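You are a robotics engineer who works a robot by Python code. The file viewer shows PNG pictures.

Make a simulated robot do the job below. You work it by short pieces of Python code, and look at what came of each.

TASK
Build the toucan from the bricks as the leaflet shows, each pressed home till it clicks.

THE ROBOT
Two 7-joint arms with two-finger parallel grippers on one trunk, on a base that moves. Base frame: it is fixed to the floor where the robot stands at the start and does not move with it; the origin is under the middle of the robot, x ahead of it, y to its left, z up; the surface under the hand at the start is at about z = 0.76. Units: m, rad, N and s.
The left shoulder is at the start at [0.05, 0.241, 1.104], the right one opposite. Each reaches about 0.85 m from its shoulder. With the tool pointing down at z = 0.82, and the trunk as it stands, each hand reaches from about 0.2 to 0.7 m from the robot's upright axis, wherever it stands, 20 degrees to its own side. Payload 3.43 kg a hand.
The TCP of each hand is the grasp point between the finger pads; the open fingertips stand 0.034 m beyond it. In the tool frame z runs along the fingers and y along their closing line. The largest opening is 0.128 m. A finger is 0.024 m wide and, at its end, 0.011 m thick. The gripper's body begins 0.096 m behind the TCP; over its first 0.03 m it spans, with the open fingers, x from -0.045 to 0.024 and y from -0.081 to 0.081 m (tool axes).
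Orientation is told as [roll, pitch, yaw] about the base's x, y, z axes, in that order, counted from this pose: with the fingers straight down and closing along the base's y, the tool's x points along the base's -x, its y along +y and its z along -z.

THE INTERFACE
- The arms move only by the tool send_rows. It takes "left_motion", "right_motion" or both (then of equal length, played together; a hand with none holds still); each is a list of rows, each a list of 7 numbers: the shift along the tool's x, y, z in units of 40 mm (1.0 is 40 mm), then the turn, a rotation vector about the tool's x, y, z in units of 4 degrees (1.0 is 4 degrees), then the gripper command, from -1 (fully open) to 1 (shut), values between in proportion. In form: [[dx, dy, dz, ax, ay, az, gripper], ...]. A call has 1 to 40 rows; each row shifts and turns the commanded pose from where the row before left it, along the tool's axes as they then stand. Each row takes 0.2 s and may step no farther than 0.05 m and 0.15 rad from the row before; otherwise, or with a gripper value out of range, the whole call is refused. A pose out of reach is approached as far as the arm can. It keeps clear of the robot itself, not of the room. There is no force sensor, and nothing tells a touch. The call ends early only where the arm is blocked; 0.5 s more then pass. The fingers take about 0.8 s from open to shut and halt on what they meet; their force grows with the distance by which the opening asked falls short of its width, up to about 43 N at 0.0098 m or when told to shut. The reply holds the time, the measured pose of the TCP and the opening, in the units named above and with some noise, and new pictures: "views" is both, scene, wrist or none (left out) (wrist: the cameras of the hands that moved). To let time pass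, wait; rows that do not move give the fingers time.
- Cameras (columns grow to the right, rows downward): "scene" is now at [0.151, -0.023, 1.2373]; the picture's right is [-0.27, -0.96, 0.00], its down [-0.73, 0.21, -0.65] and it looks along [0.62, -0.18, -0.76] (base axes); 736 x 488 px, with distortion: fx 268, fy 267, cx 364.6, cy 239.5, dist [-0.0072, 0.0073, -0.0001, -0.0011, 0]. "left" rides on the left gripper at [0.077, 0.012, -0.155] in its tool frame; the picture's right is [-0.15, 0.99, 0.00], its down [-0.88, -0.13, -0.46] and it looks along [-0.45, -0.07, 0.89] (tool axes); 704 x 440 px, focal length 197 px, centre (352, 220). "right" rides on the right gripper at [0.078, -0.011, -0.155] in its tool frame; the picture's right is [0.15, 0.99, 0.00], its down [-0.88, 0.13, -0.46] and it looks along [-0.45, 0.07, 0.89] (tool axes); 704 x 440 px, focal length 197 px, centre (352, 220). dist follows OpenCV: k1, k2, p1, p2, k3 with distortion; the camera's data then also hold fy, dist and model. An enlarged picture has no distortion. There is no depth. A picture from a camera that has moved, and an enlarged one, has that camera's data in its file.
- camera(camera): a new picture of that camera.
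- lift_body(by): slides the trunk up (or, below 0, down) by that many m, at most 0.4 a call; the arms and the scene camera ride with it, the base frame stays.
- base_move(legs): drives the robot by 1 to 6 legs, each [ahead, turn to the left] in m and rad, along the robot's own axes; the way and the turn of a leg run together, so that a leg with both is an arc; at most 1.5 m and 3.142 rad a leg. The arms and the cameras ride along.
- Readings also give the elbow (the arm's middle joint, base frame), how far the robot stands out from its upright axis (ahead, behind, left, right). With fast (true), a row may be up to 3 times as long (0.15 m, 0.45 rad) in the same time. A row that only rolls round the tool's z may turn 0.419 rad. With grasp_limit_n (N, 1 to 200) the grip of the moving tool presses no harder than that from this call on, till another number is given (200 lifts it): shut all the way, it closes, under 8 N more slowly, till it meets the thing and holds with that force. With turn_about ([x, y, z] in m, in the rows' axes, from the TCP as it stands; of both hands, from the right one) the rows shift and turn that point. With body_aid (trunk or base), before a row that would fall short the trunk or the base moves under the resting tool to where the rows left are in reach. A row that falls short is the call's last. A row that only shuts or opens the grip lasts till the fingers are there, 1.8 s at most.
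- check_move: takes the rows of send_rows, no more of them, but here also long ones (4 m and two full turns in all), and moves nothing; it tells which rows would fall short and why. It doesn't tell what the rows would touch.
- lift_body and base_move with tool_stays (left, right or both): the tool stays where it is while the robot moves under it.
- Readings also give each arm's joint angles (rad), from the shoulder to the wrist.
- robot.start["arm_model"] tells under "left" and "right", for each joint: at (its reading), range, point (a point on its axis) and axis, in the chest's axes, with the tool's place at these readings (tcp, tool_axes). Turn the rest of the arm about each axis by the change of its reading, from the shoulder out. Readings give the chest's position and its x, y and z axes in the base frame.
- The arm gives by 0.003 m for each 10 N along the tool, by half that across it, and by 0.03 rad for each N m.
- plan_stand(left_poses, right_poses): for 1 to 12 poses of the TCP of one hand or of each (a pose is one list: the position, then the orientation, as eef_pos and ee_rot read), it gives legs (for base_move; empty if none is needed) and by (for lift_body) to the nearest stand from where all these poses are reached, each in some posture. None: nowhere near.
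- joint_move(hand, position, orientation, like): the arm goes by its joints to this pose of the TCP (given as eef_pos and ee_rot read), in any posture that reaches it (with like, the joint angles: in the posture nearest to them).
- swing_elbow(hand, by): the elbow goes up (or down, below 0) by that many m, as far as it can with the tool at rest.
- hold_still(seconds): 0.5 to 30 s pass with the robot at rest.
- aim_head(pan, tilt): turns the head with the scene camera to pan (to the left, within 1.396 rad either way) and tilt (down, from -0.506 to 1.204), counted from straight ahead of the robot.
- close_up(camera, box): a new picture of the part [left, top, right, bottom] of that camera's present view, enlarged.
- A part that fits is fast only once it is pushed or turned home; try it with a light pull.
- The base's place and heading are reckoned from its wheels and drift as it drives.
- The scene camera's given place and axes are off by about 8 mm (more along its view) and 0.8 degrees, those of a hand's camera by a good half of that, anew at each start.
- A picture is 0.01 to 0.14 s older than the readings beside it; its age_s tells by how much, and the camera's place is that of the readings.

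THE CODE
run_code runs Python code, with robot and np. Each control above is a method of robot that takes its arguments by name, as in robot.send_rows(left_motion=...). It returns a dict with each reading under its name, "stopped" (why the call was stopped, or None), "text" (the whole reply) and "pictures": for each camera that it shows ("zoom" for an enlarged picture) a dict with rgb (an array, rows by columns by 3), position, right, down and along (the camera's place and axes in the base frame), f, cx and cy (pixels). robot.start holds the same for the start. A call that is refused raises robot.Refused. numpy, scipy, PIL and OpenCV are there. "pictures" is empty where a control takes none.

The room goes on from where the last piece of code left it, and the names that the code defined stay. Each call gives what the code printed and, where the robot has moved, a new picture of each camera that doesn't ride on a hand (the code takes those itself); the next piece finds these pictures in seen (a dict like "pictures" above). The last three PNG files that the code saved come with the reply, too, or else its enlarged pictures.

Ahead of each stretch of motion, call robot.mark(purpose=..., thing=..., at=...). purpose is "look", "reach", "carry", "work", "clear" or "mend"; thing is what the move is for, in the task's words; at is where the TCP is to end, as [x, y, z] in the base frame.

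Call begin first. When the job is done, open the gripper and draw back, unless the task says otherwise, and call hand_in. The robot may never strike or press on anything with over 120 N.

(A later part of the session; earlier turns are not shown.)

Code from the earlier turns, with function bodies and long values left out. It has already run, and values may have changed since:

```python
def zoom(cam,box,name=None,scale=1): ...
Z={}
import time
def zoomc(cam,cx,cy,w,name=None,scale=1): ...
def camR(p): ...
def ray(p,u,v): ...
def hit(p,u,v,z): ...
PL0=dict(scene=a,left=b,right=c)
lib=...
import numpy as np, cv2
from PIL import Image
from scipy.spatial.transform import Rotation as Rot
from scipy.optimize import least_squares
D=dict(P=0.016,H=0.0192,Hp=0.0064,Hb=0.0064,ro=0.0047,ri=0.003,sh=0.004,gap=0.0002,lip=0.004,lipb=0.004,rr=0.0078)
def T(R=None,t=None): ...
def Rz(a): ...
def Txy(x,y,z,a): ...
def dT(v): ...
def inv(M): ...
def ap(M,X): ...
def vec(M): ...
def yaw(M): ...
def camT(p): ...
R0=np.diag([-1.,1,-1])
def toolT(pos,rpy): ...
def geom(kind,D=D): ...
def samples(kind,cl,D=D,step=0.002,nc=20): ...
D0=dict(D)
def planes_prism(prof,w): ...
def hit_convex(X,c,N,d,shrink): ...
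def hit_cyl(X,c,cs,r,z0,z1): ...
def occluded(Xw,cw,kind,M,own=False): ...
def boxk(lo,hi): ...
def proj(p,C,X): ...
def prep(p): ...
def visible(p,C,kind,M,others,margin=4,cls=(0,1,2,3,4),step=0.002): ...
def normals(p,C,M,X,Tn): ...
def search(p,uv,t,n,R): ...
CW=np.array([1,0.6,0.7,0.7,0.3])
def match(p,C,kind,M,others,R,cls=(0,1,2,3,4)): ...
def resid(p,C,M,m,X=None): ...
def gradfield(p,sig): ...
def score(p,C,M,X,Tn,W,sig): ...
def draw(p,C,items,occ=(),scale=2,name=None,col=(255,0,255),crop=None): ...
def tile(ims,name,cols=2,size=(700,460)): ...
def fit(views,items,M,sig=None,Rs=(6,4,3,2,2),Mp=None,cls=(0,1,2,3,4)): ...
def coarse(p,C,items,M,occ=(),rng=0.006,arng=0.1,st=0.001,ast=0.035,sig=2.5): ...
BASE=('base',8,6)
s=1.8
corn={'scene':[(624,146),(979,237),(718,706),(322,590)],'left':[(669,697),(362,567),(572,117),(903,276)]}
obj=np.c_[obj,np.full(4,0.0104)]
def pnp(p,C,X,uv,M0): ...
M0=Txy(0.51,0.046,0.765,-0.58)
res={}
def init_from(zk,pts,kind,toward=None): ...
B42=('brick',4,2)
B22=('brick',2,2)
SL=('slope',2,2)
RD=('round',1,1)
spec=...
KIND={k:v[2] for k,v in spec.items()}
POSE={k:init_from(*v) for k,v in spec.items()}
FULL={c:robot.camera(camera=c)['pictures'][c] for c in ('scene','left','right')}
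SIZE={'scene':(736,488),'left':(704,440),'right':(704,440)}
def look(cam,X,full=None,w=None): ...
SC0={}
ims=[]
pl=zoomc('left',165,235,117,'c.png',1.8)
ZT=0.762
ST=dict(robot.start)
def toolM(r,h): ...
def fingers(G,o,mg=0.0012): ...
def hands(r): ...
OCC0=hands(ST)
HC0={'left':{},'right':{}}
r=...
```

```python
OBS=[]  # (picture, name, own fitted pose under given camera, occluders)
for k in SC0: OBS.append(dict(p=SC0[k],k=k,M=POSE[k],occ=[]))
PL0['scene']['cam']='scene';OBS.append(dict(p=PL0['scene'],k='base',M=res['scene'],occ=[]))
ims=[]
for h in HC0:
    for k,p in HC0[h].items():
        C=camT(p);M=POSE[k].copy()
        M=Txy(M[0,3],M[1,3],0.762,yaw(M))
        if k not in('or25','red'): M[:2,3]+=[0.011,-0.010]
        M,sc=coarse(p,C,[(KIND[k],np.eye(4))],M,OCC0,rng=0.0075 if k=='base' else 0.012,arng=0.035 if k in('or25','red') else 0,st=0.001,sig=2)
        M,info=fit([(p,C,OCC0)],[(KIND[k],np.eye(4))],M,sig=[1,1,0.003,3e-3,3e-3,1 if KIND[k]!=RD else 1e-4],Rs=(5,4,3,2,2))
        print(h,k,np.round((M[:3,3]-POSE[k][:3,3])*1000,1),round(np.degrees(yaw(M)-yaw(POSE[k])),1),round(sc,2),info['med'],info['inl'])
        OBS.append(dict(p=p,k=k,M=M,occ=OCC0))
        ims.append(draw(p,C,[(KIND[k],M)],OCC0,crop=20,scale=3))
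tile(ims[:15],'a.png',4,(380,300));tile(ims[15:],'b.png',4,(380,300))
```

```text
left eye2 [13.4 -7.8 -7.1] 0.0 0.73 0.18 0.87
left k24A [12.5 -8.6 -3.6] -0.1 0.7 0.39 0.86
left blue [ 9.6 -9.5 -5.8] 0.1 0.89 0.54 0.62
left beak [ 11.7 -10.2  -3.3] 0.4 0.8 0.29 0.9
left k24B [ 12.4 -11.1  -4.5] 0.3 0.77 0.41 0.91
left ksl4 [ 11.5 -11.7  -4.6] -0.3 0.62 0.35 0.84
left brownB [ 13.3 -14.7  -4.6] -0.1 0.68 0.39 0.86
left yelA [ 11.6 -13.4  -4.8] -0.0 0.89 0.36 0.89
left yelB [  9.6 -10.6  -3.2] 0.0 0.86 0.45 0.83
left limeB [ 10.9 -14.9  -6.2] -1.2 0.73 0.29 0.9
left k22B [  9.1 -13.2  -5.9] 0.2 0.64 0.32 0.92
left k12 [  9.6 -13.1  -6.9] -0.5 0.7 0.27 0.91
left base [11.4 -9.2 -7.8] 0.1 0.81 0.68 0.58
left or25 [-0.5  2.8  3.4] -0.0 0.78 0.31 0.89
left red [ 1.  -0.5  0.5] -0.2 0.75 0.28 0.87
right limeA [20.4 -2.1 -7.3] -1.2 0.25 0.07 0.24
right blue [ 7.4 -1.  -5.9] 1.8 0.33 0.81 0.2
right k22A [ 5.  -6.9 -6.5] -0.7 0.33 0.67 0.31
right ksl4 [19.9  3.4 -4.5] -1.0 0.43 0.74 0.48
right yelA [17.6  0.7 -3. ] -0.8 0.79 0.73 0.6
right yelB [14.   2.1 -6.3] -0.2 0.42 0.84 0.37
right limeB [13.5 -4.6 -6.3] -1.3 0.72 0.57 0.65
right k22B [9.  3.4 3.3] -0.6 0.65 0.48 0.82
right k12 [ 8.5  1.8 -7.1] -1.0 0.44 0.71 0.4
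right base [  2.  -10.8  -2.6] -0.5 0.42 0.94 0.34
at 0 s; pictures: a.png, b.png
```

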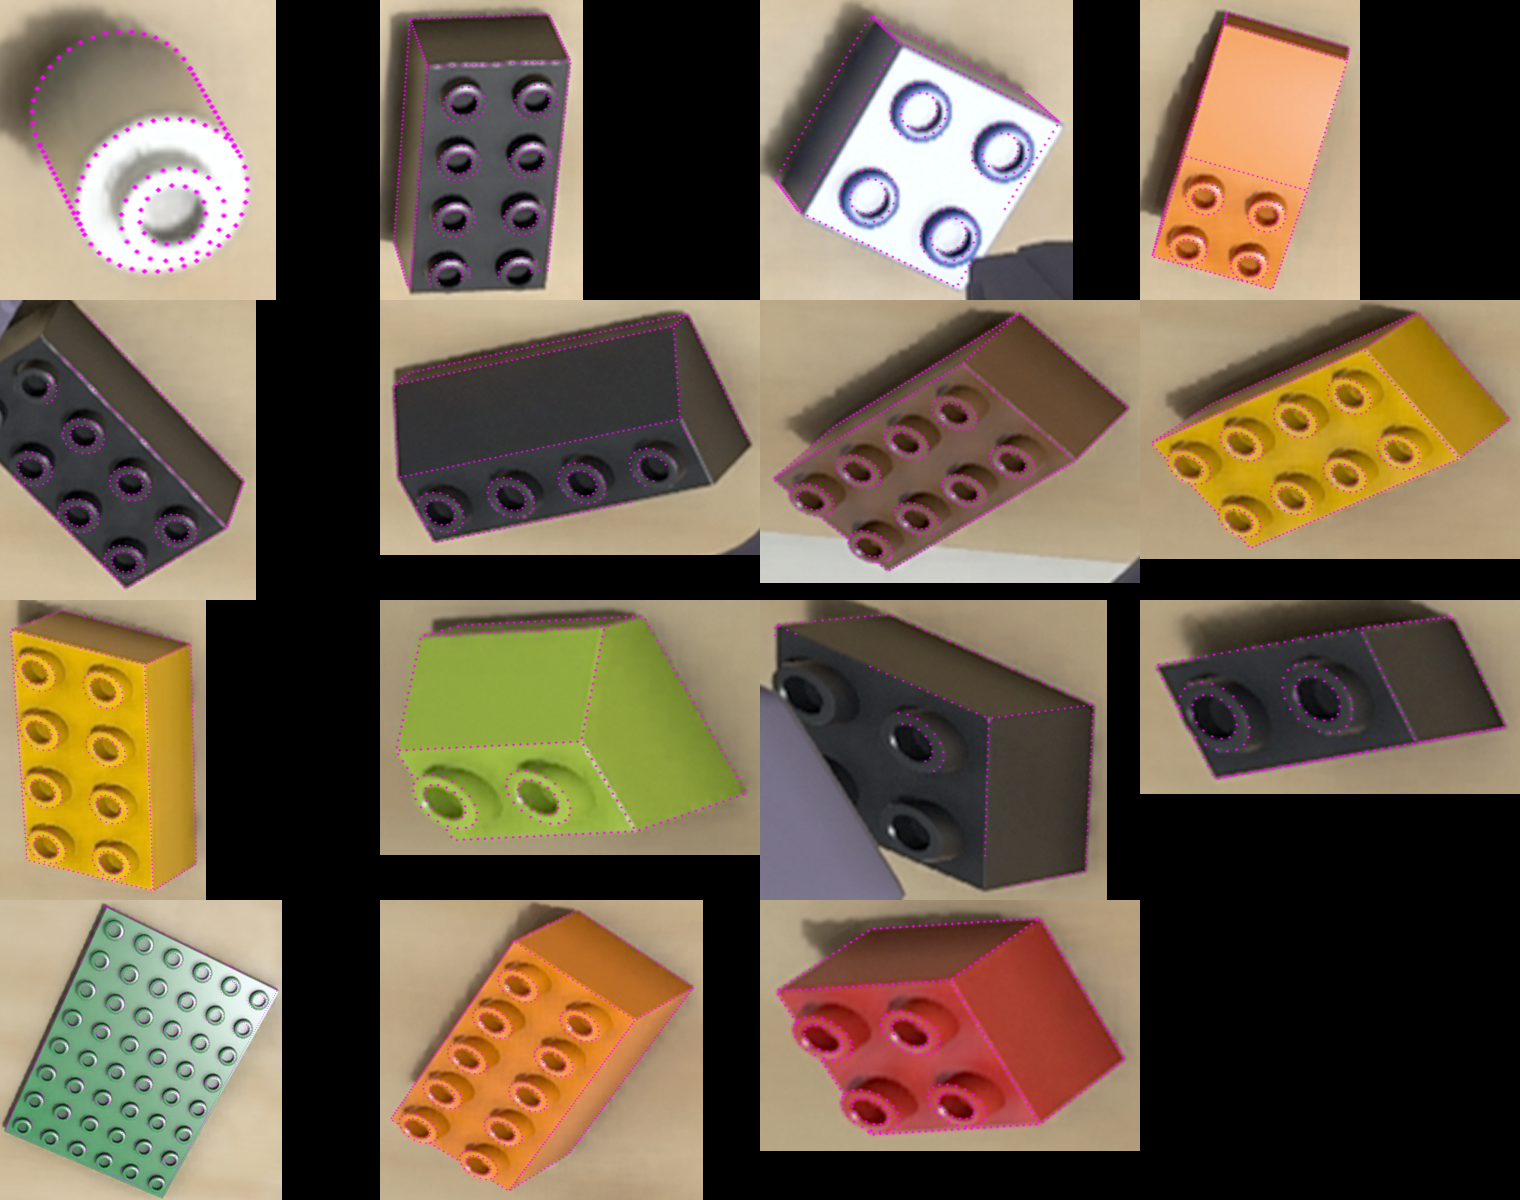

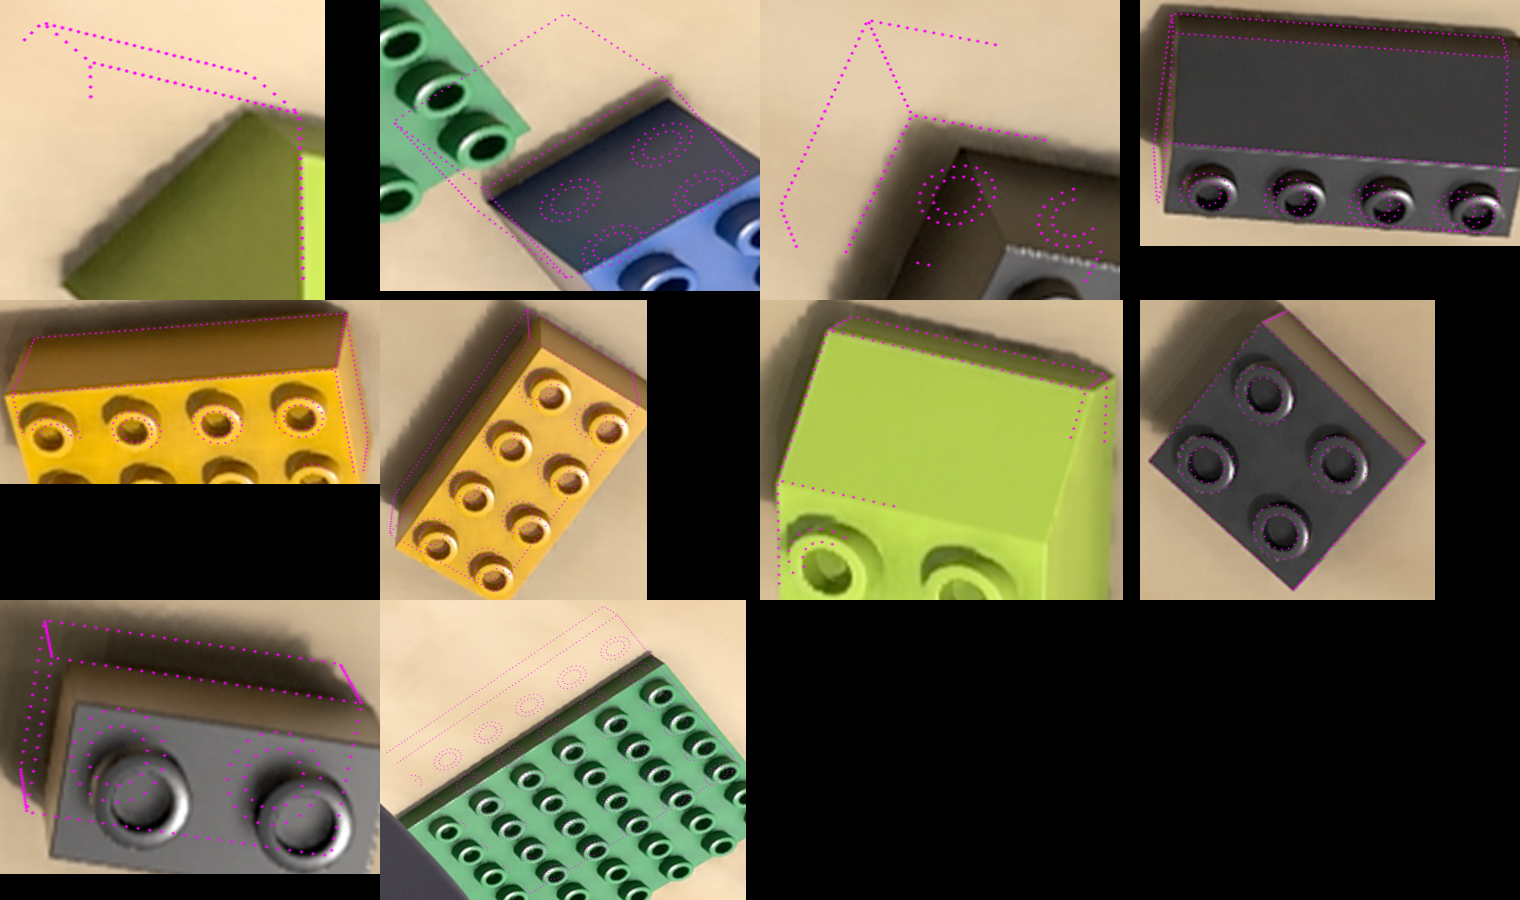

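```python
OBS=[o for o in OBS if o['p']['cam']!='right']
ims=[]
h='right'
for k,p in HC0[h].items():
    C=camT(p);M=POSE[k].copy()
    M=Txy(M[0,3]+0.011,M[1,3]+0.003,0.771,yaw(M)-0.01)
    M,sc=coarse(p,C,[(KIND[k],np.eye(4))],M,OCC0,rng=0.0075 if k=='base' else 0.01,arng=0,st=0.0007,sig=2)
    M,info=fit([(p,C,OCC0)],[(KIND[k],np.eye(4))],M,sig=[1,1,0.003,3e-3,3e-3,1],Rs=(6,5,4,3,2,2))
    print(h,k,np.round((M[:3,3]-POSE[k][:3,3])*1000,1),round(np.degrees(yaw(M)-yaw(POSE[k])),1),round(sc,2),info['med'],info['inl'])
    OBS.append(dict(p=p,k=k,M=M,occ=OCC0))
    ims.append(draw(p,C,[(KIND[k],M)],OCC0,crop=20,scale=3))
tile(ims,'b.png',4,(380,300))
```

```text
right limeA [21.8 10.7  1.9] 0.4 0.43 0.24 0.4
right blue [14.5 10.1  3.1] 1.2 0.63 0.59 0.53
right k22A [16.5  6.2  2.5] -1.0 0.7 0.1 0.97
right ksl4 [11.2  2.7  7.5] -0.7 0.75 0.43 0.88
right yelA [10.4  1.5  6.6] -0.6 0.89 0.31 0.87
right yelB [9.4 3.6 8.1] -0.6 0.86 0.32 0.95
right limeB [10.4 -0.   2.3] -1.3 0.82 0.35 0.91
right k22B [8.4 4.  6.2] -0.6 0.7 0.31 0.91
right k12 [10.5  4.2  2.8] -1.2 0.77 0.5 0.84
right base [  3.2 -11.   10.2] -0.4 0.6 0.39 0.74
at 0 s; pictures: b.png
```

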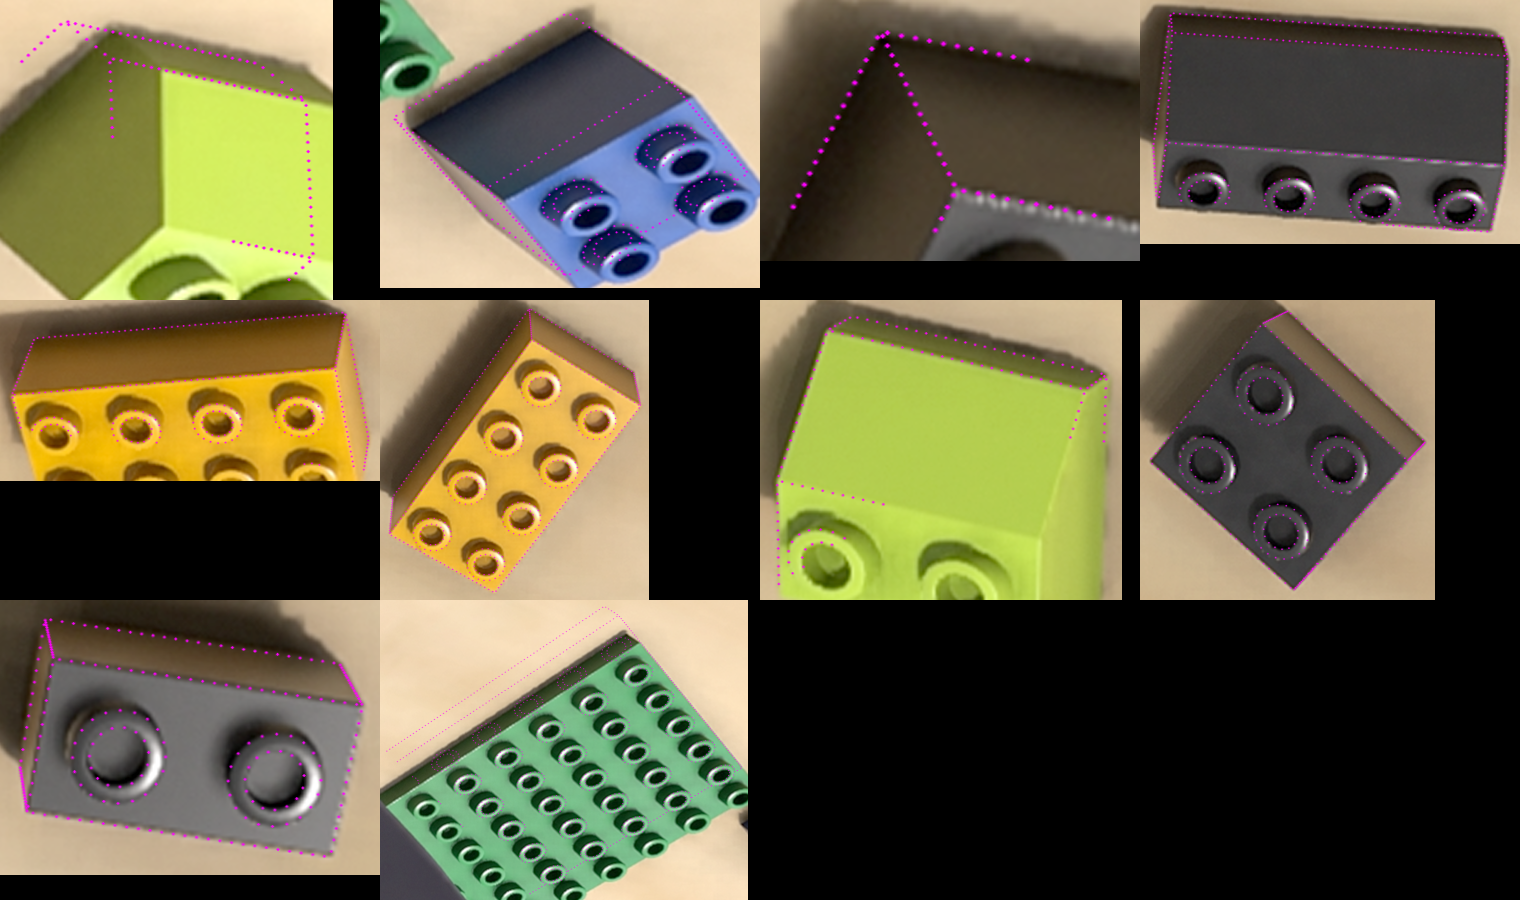

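```python
lib2=r'''
class Par:
    def __init__(s): s.v={};s.m={};s.s={}
    def add(s,k,v,sig,mean=None):
        if k in s.v: return
        s.v[k]=np.atleast_1d(np.array(v,float)).copy();s.m[k]=s.v[k].copy() if mean is None else np.atleast_1d(np.array(mean,float));s.s[k]=np.ones(len(s.v[k]))*sig
DK=['P','H','Hp','Hb','ro','ri','sh','gap','lip','lipb','rr']
def obsC(o,V):
    C=camT(o['p'])
    if o.get('stop'): 
        G=o['G'];C=G@dT(V[o['stop']])@inv(G)@C
    return C@dT(V[o['p']['cam']])
def obsM(o,V):
    v=V[o.get('pk',o['k'])]
    if o.get('held'): 
        G=o['G']@dT(V[o['stop']]);return G@o['held0']@dT(v)
    return Txy(v[0],v[1],V['zt'][0],v[2])@o.get('L',np.eye(4))
def obsp(o,V):
    p=o['p'];return dict(f=p['f']*(1+V['f'+p['cam']][0]),cx=p['cx'],cy=p['cy'])
def obsres(o,V,dims):
    m=o['m'];X=m['X']
    if dims:
        DD=dict(zip(DK,V['D']));X=samples(KIND[o['k']],m['cl'],DD)[0][m['k']]
    return resid(obsp(o,V),obsC(o,V),obsM(o,V),m,X)
def bundle(obs,PR,iters=4,c=0.6,dims=False):
    deps=lambda o:[o['p']['cam'],'f'+o['p']['cam'],o.get('pk',o['k'])]+([] if o.get('held') else ['zt'])+([o['stop']] if o.get('stop') else [])+(['D'] if dims else [])
    obs=[o for o in obs if o.get('m')]
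    keys=[];[keys.append(k) for o in obs for k in deps(o) if k not in keys]
    ix={};n=0
    for k in keys: ix[k]=np.arange(n,n+len(PR.v[k]));n+=len(PR.v[k])
    for it in range(iters):
        A=np.zeros((n,n));b=np.zeros(n);V=PR.v
        for k in keys: A[ix[k],ix[k]]+=1/PR.s[k]**2;b[ix[k]]+=(V[k]-PR.m[k])/PR.s[k]**2
        for o in obs:
            r=obsres(o,V,dims);o['r']=r;J=[];I=[]
            for k in deps(o):
                for j in range(len(V[k])):
                    V[k][j]+=1e-6;J.append((obsres(o,V,dims)-r)/1e-6);V[k][j]-=1e-6;I.append(ix[k][j])
            J=np.array(J).T;W=o['m']['w']/(1+(r/c)**2)/4*o.get('w',1)
            A[np.ix_(I,I)]+=J.T@(J*W[:,None]);b[I]+=J.T@(W*r)
        d=-np.linalg.solve(A,b)
        for k in keys: V[k]+=d[ix[k]]
    S=np.sqrt(np.diag(np.linalg.inv(A)));PR.sd={k:S[ix[k]] for k in keys}
    if dims: D.update(dict(zip(DK,V['D'])))
def rematch(obs,PR,R):
    for o in obs:
        o['m']=match(o['p'],obsC(o,PR.v),KIND[o['k']],obsM(o,PR.v),o['occ'],R)
'''
open('lib2.py','w').write(lib2);exec(lib2)
PR=Par()
PR.add('scene',np.zeros(6),np.array([.005,.005,.008,.009,.009,.009]))
for h in('left','right'): PR.add(h,np.zeros(6),np.array([.003,.003,.005,.005,.005,.005]))
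for c in('scene','left','right'): PR.add('f'+c,0,1e-5)
PR.add('zt',0.765,0.02)
PR.add('D',[D[k] for k in DK],np.array([1e-6]+[5e-4]*10))
for k in POSE: PR.add(k,[POSE[k][0,3],POSE[k][1,3],yaw(POSE[k])],np.array([1,1,1 if KIND[k]!=RD else 1e-4]))
bad=[('right','limeA'),('right','blue'),('right','base'),('right','k22A'),('left','blue'),('left','base')]
for o in OBS:
    o['m']=None if (o['p']['cam'],o['k']) in bad else match(o['p'],camT(o['p']),KIND[o['k']],o['M'],o['occ'],2)
def rep():
    for k in('scene','left','right'): print(k,np.round(PR.v[k][:3]*1000,2),np.round(np.degrees(PR.v[k][3:]),3),'sd',np.round(PR.sd[k]*1000,1) if k in PR.sd else '',PR.v['f'+k])
    print('zt',PR.v['zt'],PR.sd.get('zt'),{k:round(D[k]*1000,2) for k in DK})
t=time.time()
bundle(OBS,PR,2,c=100);bundle(OBS,PR,3,c=3);rep()
for R in (4,3,2,2):
    rematch(OBS,PR,R);bundle(OBS,PR,2,dims=True)
rep();print(time.time()-t)
print([(o['p']['cam'][0],o['k'],round(float(np.median(abs(o['r']))),2)) for o in OBS if o.get('m')])
```

```text
scene [-0.04 -5.16  2.88] [0.344 0.14  0.106] sd [2.1 2.  3.1 0.6 2.1 2.4] [-4.07550313e-08]
left [ 6.24  0.92 -4.75] [ 0.104 -0.124  0.089] sd [2.  2.  3.2 0.7 1.5 2.8] [8.64132389e-09]
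right [-5.29 -4.36  3.12] [ 0.08  -0.176 -0.365] sd [2.  2.1 3.2 1.3 1.9 2.8] [-5.62307079e-09]
zt [0.77132133] [0.00293549] {'P': 16.0, 'H': 19.2, 'Hp': 6.4, 'Hb': 6.4, 'ro': 4.7, 'ri': 3.0, 'sh': 4.0, 'gap': 0.2, 'lip': 6.4, 'lipb': 6.4, 'rr': 7.8}
scene [ 1.25 -5.83  4.21] [0.413 0.009 0.141] sd [2.  2.  3.1 0.5 2.1 2.4] [-7.85769679e-10]
left [ 4.62  1.21 -5.07] [ 0.062 -0.008  0.125] sd [2.  2.  3.2 0.6 1.5 2.8] [2.16804794e-08]
right [-3.13 -4.34  4.13] [-0.123 -0.227 -0.367] sd [2.  2.1 3.2 0.8 1.5 2.8] [5.37911861e-09]
zt [0.77436118] [0.0029366] {'P': np.float64(16.0), 'H': np.float64(18.76), 'Hp': np.float64(6.1), 'Hb': np.float64(6.05), 'ro': np.float64(4.58), 'ri': np.float64(2.83), 'sh': np.float64(4.18), 'gap': np.float64(0.65), 'lip': np.float64(6.64), 'lipb': np.float64(6.54), 'rr': np.float64(7.69)}
16.097525358200073
[('s', 'eye1', 0.35), ('s', 'eye2', 0.29), ('s', 'kplate', 0.41), ('s', 'k24A', 0.35), ('s', 'brownA', 0.24), ('s', 'limeA', 0.17), ('s', 'blue', 0.15), ('s', 'beak', 0.15), ('s', 'k24B', 0.32), ('s', 'k22A', 0.21), ('s', 'ksl2', 0.34), ('s', 'ksl4', 0.22), ('s', 'brownB', 0.29), ('s', 'yelA', 0.2), ('s', 'yelB', 0.18), ('s', 'limeB', 0.24), ('s', 'k22B', 0.22), ('s', 'k12', 0.26), ('s', 'base', 0.2), ('l', 'eye2', 0.19), ('l', 'k24A', 0.36), ('l', 'blue', 0.28), ('l', 'beak', 0.21), ('l', 'k24B', 0.29), ('l', 'ksl4', 0.24), ('l', 'brownB', 0.28), ('l', 'yelA', 0.25), ('l', 'yelB', 0.19), ('l', 'limeB', 0.19), ('l', 'k22B', 0.27), ('l', 'k12', 0.17), ('l', 'base', 0.31), ('l', 'or25', 0.22), ('l', 'red', 0.24), ('r', 'limeA', 0.11), ('r', 'blue', 0.27), ('r', 'k22A', 0.22), ('r', 'ksl4', 0.27), ('r', 'yelA', 0.22), ('r', 'yelB', 0.16), ('r', 'limeB', 0.2), ('r', 'k22B', 0.27), ('r', 'k12', 0.57), ('r', 'base', 0.27)]
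at 0 s; pictures: none, as the robot has not moved
```

```python
lib3=r'''
GAM=[2.2]
def prepl(p):
    key='lin%g'%GAM[0]
    if key not in p: p[key]=cv2.GaussianBlur(((p['rgb'].astype(np.float32)/255)**GAM[0]*255).astype(np.float32),(0,0),0.7)
    return p[key]
def profile(g,uv,t,n,s):
    pr=0
    for a in (-1.5,0,1.5):
        q=(uv[:,None]+n[:,None]*s[None,:,None]+t[:,None]*a).astype(np.float32)
        pr=pr+cv2.remap(g,q[...,0],q[...,1],cv2.INTER_LINEAR,borderMode=cv2.BORDER_REPLICATE)/3
    return np.linalg.norm(pr[:,2:]-pr[:,:-2],axis=2)
def search(p,uv,t,n,R):
    s=np.arange(-R-2,R+2.01,0.5)
    G=profile(prep(p),uv,t,n,s);GL=profile(prepl(p),uv,t,n,s);s=s[1:-1]
    pk=np.zeros_like(G,bool);pk[:,1:-1]=(GL[:,1:-1]>=GL[:,:-2])&(GL[:,1:-1]>GL[:,2:])
    sc=np.where(pk&(abs(s)<=R+.01),np.sqrt(G)*np.exp(-.5*(s/(0.7*R))**2),0)
    j=np.clip(sc.argmax(1),1,len(s)-2);i=np.arange(len(j))
    a,b,c=GL[i,j-1],GL[i,j],GL[i,j+1];den=a-2*b+c
    off=s[j]+0.5*np.clip(np.where(den<-1e-6,.5*(a-c)/np.minimum(den,-1e-6),0),-1,1)
    wt=np.where(sc.max(1)>0,np.clip((G[i,j]-1.2)/5,0,1),0)
    return uv+n*off[:,None],wt
'''
open('lib3.py','w').write(lib3);exec(lib3)
for g in (1.0,1.6,2.2):
    GAM[0]=g
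    for R in (2,2):
        rematch(OBS,PR,R);bundle(OBS,PR,2,dims=True)
    r=np.concatenate([o['r'] for o in OBS if o.get('m')]);cl=np.concatenate([o['m']['C'] for o in OBS if o.get('m')])
    print(g,len(r),[round(float(np.median(abs(r[cl==c]))),3) for c in range(5)],{k:round(float(D[k])*1000,2) for k in DK},PR.v['zt'])
```

```text
1.0 19514 [0.167, 0.173, 0.281, 0.205, 0.227] {'P': 16.0, 'H': 18.81, 'Hp': 6.18, 'Hb': 6.07, 'ro': 4.58, 'ri': 2.89, 'sh': 4.2, 'gap': 0.6, 'lip': 6.72, 'lipb': 6.66, 'rr': 7.68} [0.77437197]
1.6 19171 [0.176, 0.206, 0.283, 0.21, 0.283] {'P': 16.0, 'H': 18.87, 'Hp': 6.33, 'Hb': 6.13, 'ro': 4.57, 'ri': 2.94, 'sh': 4.2, 'gap': 0.56, 'lip': 6.83, 'lipb': 6.77, 'rr': 7.67} [0.77433272]
2.2 18925 [0.188, 0.279, 0.294, 0.216, 0.395] {'P': 16.0, 'H': 18.92, 'Hp': 6.48, 'Hb': 6.17, 'ro': 4.56, 'ri': 2.99, 'sh': 4.2, 'gap': 0.55, 'lip': 6.91, 'lipb': 6.84, 'rr': 7.66} [0.77431615]
at 0 s; pictures: none, as the robot has not moved
```

```python
GAM[0]=1.0
for R in (2,2):
    rematch(OBS,PR,R);bundle(OBS,PR,2,dims=True)
ZT=PR.v['zt'][0]
def syncpose():
    for k in KIND:
        if k in PR.v: v=PR.v[k];POSE[k]=Txy(v[0],v[1],PR.v['zt'][0],v[2])
syncpose()
for k in POSE: print(k,np.round(POSE[k][:2,3],4),round(np.degrees(yaw(POSE[k])),1))
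def hit2(p,cam,u,v,z):
    C=camT(p)@dT(PR.v[cam]);d=C[:3,:3]@np.array([(u-p['cx'])/p['f'],(v-p['cy'])/p['f'],1]);return np.round(C[:3,3]+d*(z-C[2,3])/d[2],3)
F=FULL['scene']
print('table',[hit2(F,'scene',u,v,0.765) for u,v in [(83,324),(735,326),(220,135),(520,135)]])
print('board',[hit2(F,'scene',u,v,ZT) for u,v in [(141,318),(626,312),(218,180),(533,178)]])
print('leaflet',[hit2(F,'scene',u,v,0.765) for u,v in [(237,173),(381,171)]])
print('legs',[hit2(F,'scene',u,v,0.0) for u,v in [(250,392),(520,392)]])
print('wheels',[hit2(F,'scene',u,v,0.1) for u,v in [(405,435),(300,478)]])
a=zoom('scene',[200,300,620,488],'a.png',1.6)
b=zoom('right',[380,0,704,200],'b.png',1.6)
```

```text
eye1 [0.8569 0.1725] 0.0
eye2 [0.5956 0.135 ] 0.0
kplate [0.7913 0.1672] -166.9
k24A [0.7099 0.1273] 173.9
brownA [0.6547 0.212 ] -102.1
limeA [0.5984 0.2467] 173.9
blue [0.5044 0.1475] -123.5
beak [ 0.6352 -0.0708] 152.7
k24B [ 0.642 -0.169] -154.5
k22A [ 0.5639 -0.1448] -94.0
ksl2 [ 0.648  -0.2788] -114.4
ksl4 [ 0.5371 -0.2686] -176.1
brownB [ 0.6537 -0.459 ] -67.8
yelA [ 0.5524 -0.4012] -75.5
yelB [ 0.4612 -0.3244] 155.5
limeB [ 0.4254 -0.5331] 174.5
k22B [ 0.3502 -0.4366] -126.3
k12 [ 0.3566 -0.317 ] 0.5
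base [0.516 0.041] -33.5
or25 [ 0.5372 -0.5126] -55.9
red [ 0.6138 -0.5392] 85.8
table [array([0.497, 0.415, 0.765]), array([ 0.165, -0.728,  0.765]), array([1.161, 0.218, 0.765]), array([ 0.867, -0.797,  0.765])]
board [array([0.474, 0.309, 0.774]), array([ 0.239, -0.552,  0.774]), array([0.873, 0.202, 0.774]), array([ 0.633, -0.661,  0.774])]
leaflet [array([0.908, 0.155, 0.765]), array([ 0.798, -0.26 ,  0.765])]
legs [array([0.524, 0.359, 0.   ]), array([ 0.219, -0.703,  0.   ])]
wheels [array([ 0.211, -0.184,  0.1  ]), array([0.199, 0.177, 0.1  ])]
at 0 s; pictures: a.png, b.png
```

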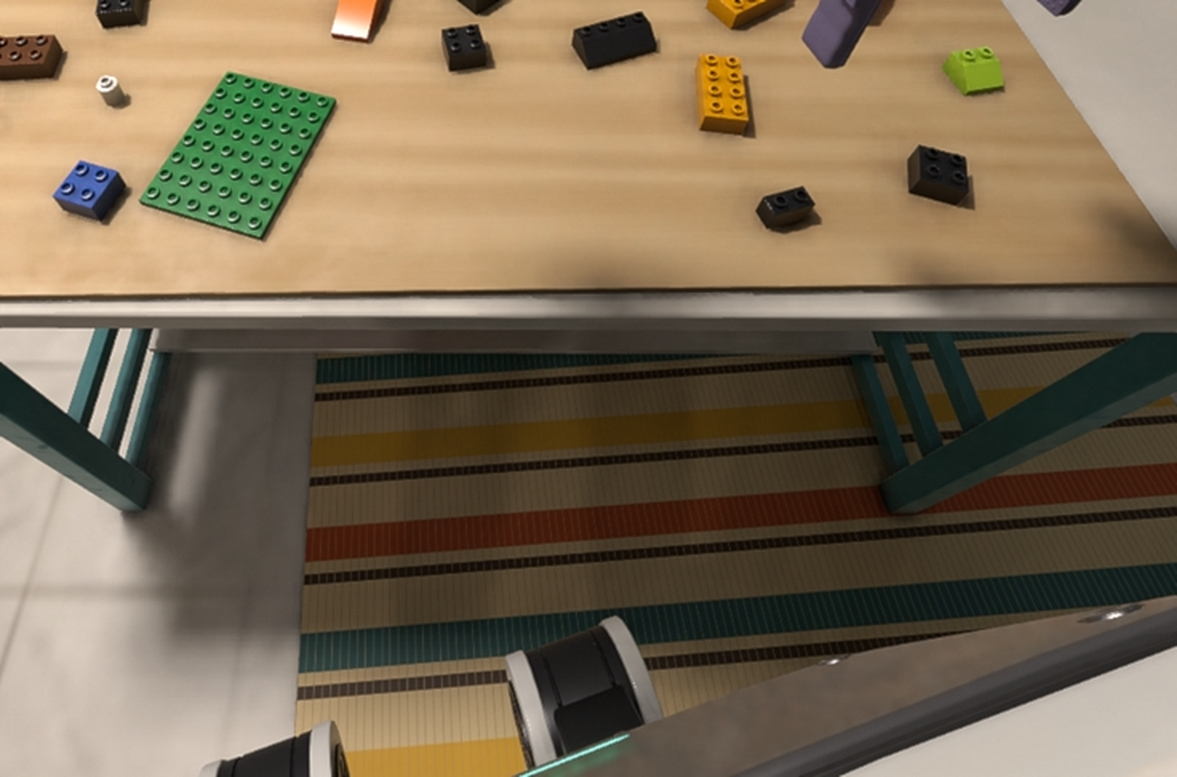

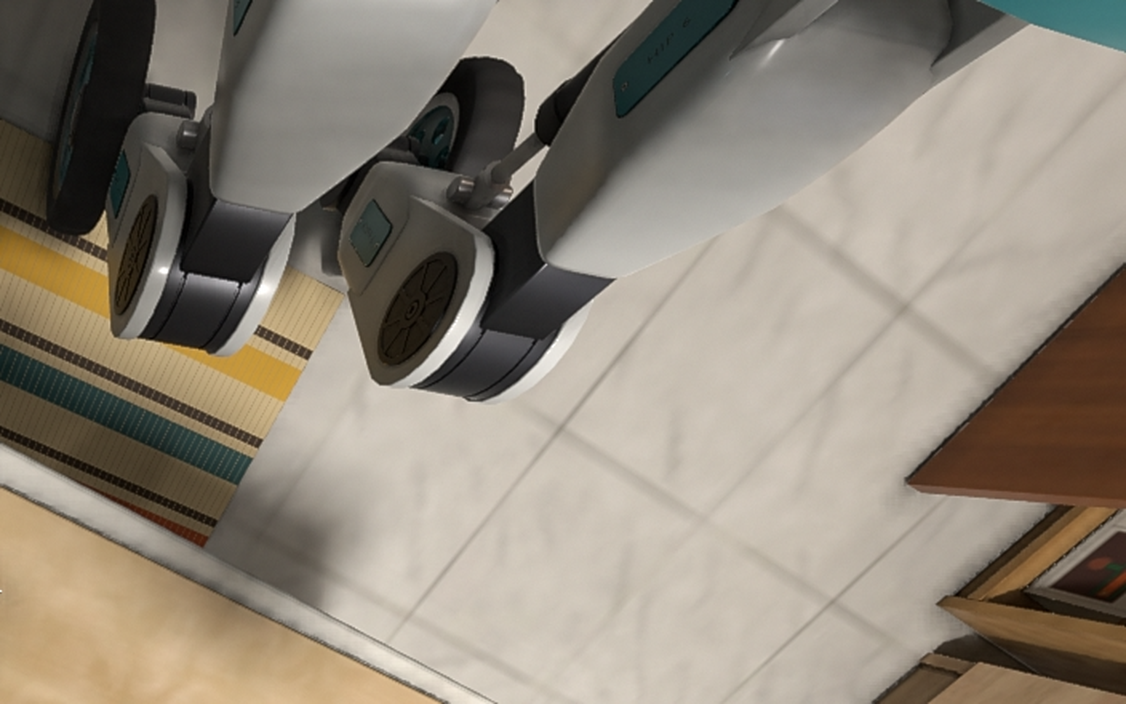

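```python
rad=np.radians;deg=np.degrees
PLAN=[('brownA','left',-12.1),('brownB','right',-157.8),('k22A','right',-4),('limeA','left',-6.1),('limeB','right',-5.5),('ksl2','right',-114.4),('red','right',-94.2),('blue','left',-33.5),('k24A','left',83.9),('k24B','right',-64.5),('ksl4','right',-176.1),('yelB','right',-114.5),('yelA','right',-75.5),('k12','right',0.5),('or25','right',-55.9),('k22B','right',-36.3),('beak','left',-27.3),('kplate','left',13.1),('eye1','left',10),('eye2','left',-10)]
ps={'left':[],'right':[]}
for k,h,a in PLAN: ps[h].append([*POSE[k][:2,3],0.812,0,0,rad(a)])
site=[[0.516,0.041,0.82,0,0,rad(-33.5)],[0.516,0.041,0.99,0,0,rad(-33.5)]]
r=robot.plan_stand(left_poses=ps['left']+site,right_poses=[ps['right'][i] for i in (0,2,3,4,6,7,9,10,11)]+site);print(r['text'])
AM=robot.start['arm_model']
def fk(h,q):
    m=AM[h];M=np.eye(4);pts=[]
    for i in range(7):
        a=np.array(m['axis'][i]);a=a/np.linalg.norm(a);p=np.array(m['point'][i]);pts.append(ap(M,p))
        R=Rot.from_rotvec(a*(q[i]-m['at'][i])).as_matrix();M=M@T(R,p-R@p)
    u,s,vt=np.linalg.svd(np.array(m['tool_axes']).T)
    return M@T(u@vt,m['tcp']),np.array(pts)
def ik(h,G,q0,wn=0.02):
    lo,hi=np.array(AM[h]['range']).T
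    def f(q):
        e=vec(inv(G)@fk(h,q)[0]);return np.r_[e[:3]*100,e[3:]*20,wn*(q-q0)]
    r=least_squares(f,np.clip(q0,lo+.02,hi-.02),bounds=(lo+.01,hi-.01));return r.x,np.linalg.norm(r.fun[:6])
chest=Txy(0.163,-0.023,1.104,-0.28)
for k,h,a in PLAN+[('base','left',-33.5),('base','right',-33.5)]:
    G=inv(chest)@toolT([*POSE[k][:2,3],0.812],[0,0,rad(a)])
    q0=np.array(AM[h]['at']);q0[6]+=rad(a+16)*(1 if h=='left' else -1)
    q,e=ik(h,G,q0);pts=fk(h,q)[1]
    print(k,h,np.round(G[:2,3],3),'d',round(np.linalg.norm(pts[5]-pts[1]),3),np.round(q,2),round(e,3))
```

```text
legs: [[0.0, 0.321], [0.2372, 0.0], [0.0, -0.583]]
by: -0.2
brownA left [0.408 0.362] d 0.381 [ 1.72  1.25 -1.93  1.92 -1.6   1.35 -2.4 ] 0.0
brownB right [ 0.592 -0.283] d 0.499 [-1.14  2.56  0.65  1.36 -1.02  0.92 -0.21] 3.603
k22A right [ 0.419 -0.006] d 0.343 [-1.14  2.56  0.96  2.08 -1.44  0.78 -1.99] 9.933
limeA left [0.344 0.379] d 0.33 [ 1.72  1.47 -1.92  2.13 -1.67  1.39 -2.3 ] 0.0
limeB right [ 0.393 -0.418] d 0.39 [-0.74  1.96  0.35  1.89 -1.41  1.09 -2.84] 0.0
ksl2 right [ 0.537 -0.112] d 0.423 [-1.14  2.56  0.86  1.74 -1.28  0.83 -0.46] 7.401
red right [ 0.576 -0.372] d 0.528 [-1.14  2.56  0.48  1.19 -0.82  0.98 -1.6 ] 1.233
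blue left [0.281 0.258] d 0.238 [ 1.69  1.25 -1.95  2.47 -1.76  1.37 -2.21] 0.0
k24A left [0.484 0.296] d 0.441 [ 1.68  0.91 -1.89  1.66 -1.53  1.33 -0.67] 0.0
k24B right [ 0.501 -0.008] d 0.382 [-1.14  2.56  0.93  1.92 -1.38  0.73 -1.11] 11.983
ksl4 right [ 0.427 -0.133] d 0.373 [-1.14  2.56  0.88  1.96 -1.38  0.96  0.85] 2.414
yelB right [ 0.37  -0.207] d 0.327 [-0.98  2.48  0.65  2.15 -1.41  0.9  -0.21] 0.0
yelA right [ 0.479 -0.256] d 0.433 [-1.07  2.51  0.66  1.7  -1.18  0.96 -1.35] 0.0
k12 right [ 0.267 -0.229] d 0.23 [-0.93  2.25  0.59  2.5  -1.68  0.99 -1.98] 0.317
or25 right [ 0.495 -0.367] d 0.466 [-1.06  2.32  0.59  1.54 -1.15  1.03 -2.01] 0.0
k22B right [ 0.294 -0.346] d 0.271 [-0.5   1.71  0.22  2.35 -1.69  1.28 -1.94] 0.0
beak left [0.467 0.085] d 0.449 [ 1.65  0.41 -1.85  1.62 -1.51  1.32 -2.14] 0.0
kplate left [0.551 0.356] d 0.517 [ 1.63  0.82 -1.86  1.25 -1.45  1.35 -2.22] 0.0
eye1 left [0.613 0.38 ] d 0.582 [ 1.56  0.6  -1.81  0.75 -1.39  1.4  -2.55] 0.0
eye2 left [0.372 0.271] d 0.328 [ 1.71  1.11 -1.93  2.14 -1.65  1.34 -2.01] 0.0
base left [0.322 0.159] d 0.289 [ 1.66  0.79 -1.89  2.29 -1.69  1.34 -1.95] 0.0
base right [0.322 0.159] d 0.285 [-1.14  2.56  1.05  2.3  -1.54  0.58 -1.19] 20.642
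at 0 s; pictures: scene
```

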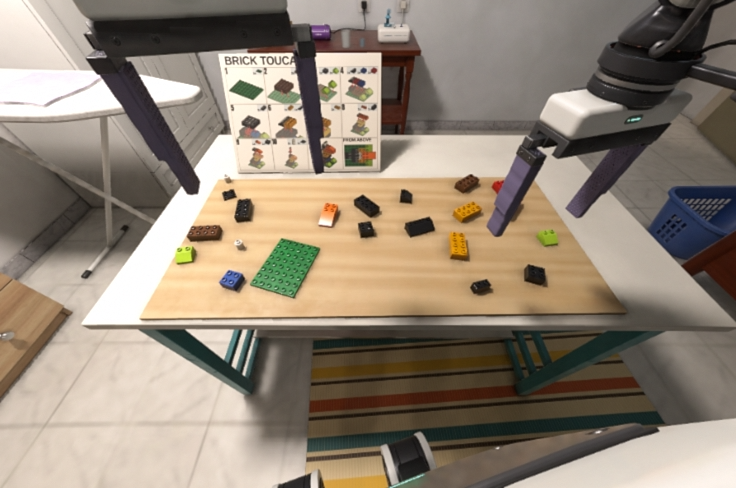

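```python
robot.mark(purpose='reach',thing='the bricks on the table',at=[0.58,-0.10,1.078])
r=robot.base_move(legs=[[0.151,0],[0,-0.28]]);print(r['text'])
if not r['stopped']:
    r=robot.aim_head(pan=0.15,tilt=0.95);print(r['text'])
ST=r
```

```text
t: 2.4
left_eef_pos: [0.5825, -0.1044, 1.0769]
left_ee_rot: [-0.001, -0.002, -0.285]
left_opening: 0.1281
left_joint angles: [2.058, 0.22, -1.562, 1.389, -1.121, 1.763, -1.925]
left_elbow: [0.5449, 0.189, 1.247]
right_eef_pos: [0.3989, -0.4337, 0.9851]
right_ee_rot: [0.0, -0.001, -0.289]
right_opening: 0.1279
right_joint angles: [-0.304, 2.014, 0.494, 2.077, -1.127, 1.497, -2.473]
right_elbow: [0.1121, -0.5302, 1.2292]
trunk travel left (down, up): [-0.275, 0.126]
robot x, y, heading: [0.1534, 0.0011, -0.289]
stands out: [0.485, 0.28, 0.348, 0.59]
chest position: [0.1543, -0.0009, 1.1041]
chest axes: [[0.9594, -0.282, -0.0001], [0.282, 0.9594, -0.0004], [0.0002, 0.0004, 1.0]]
head pan, tilt: [-0.278, 0.864]
t: 3.7
left_eef_pos: [0.5815, -0.1054, 1.0762]
left_ee_rot: [-0.001, -0.002, -0.285]
left_opening: 0.1281
left_joint angles: [2.056, 0.22, -1.562, 1.389, -1.121, 1.763, -1.925]
left_elbow: [0.5449, 0.189, 1.247]
right_eef_pos: [0.3986, -0.4341, 0.9849]
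right_ee_rot: [0.0, 0.0, -0.289]
right_opening: 0.1279
right_joint angles: [-0.305, 2.014, 0.494, 2.077, -1.127, 1.497, -2.473]
right_elbow: [0.1131, -0.5259, 1.2327]
trunk travel left (down, up): [-0.275, 0.126]
robot x, y, heading: [0.1534, 0.0011, -0.289]
stands out: [0.485, 0.28, 0.348, 0.59]
chest position: [0.1542, -0.0012, 1.1041]
chest axes: [[0.9593, -0.2825, 0.0], [0.2825, 0.9593, 0.0], [0.0, 0.0, 1.0]]
head pan, tilt: [0.148, 0.949]
at 4 s; pictures: scene
```

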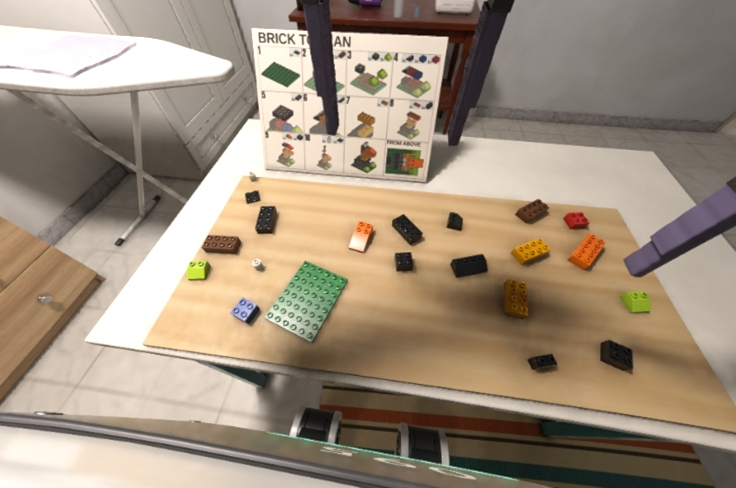

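```python
p=zoomc('scene',370,76,70,'a.png',1.8)
p=zoomc('scene',360,118,70,'b.png',1.8)
p=zoomc('scene',345,156,80,'c.png',1.8)
```

```text
at 4 s; pictures: a.png, b.png, c.png
```

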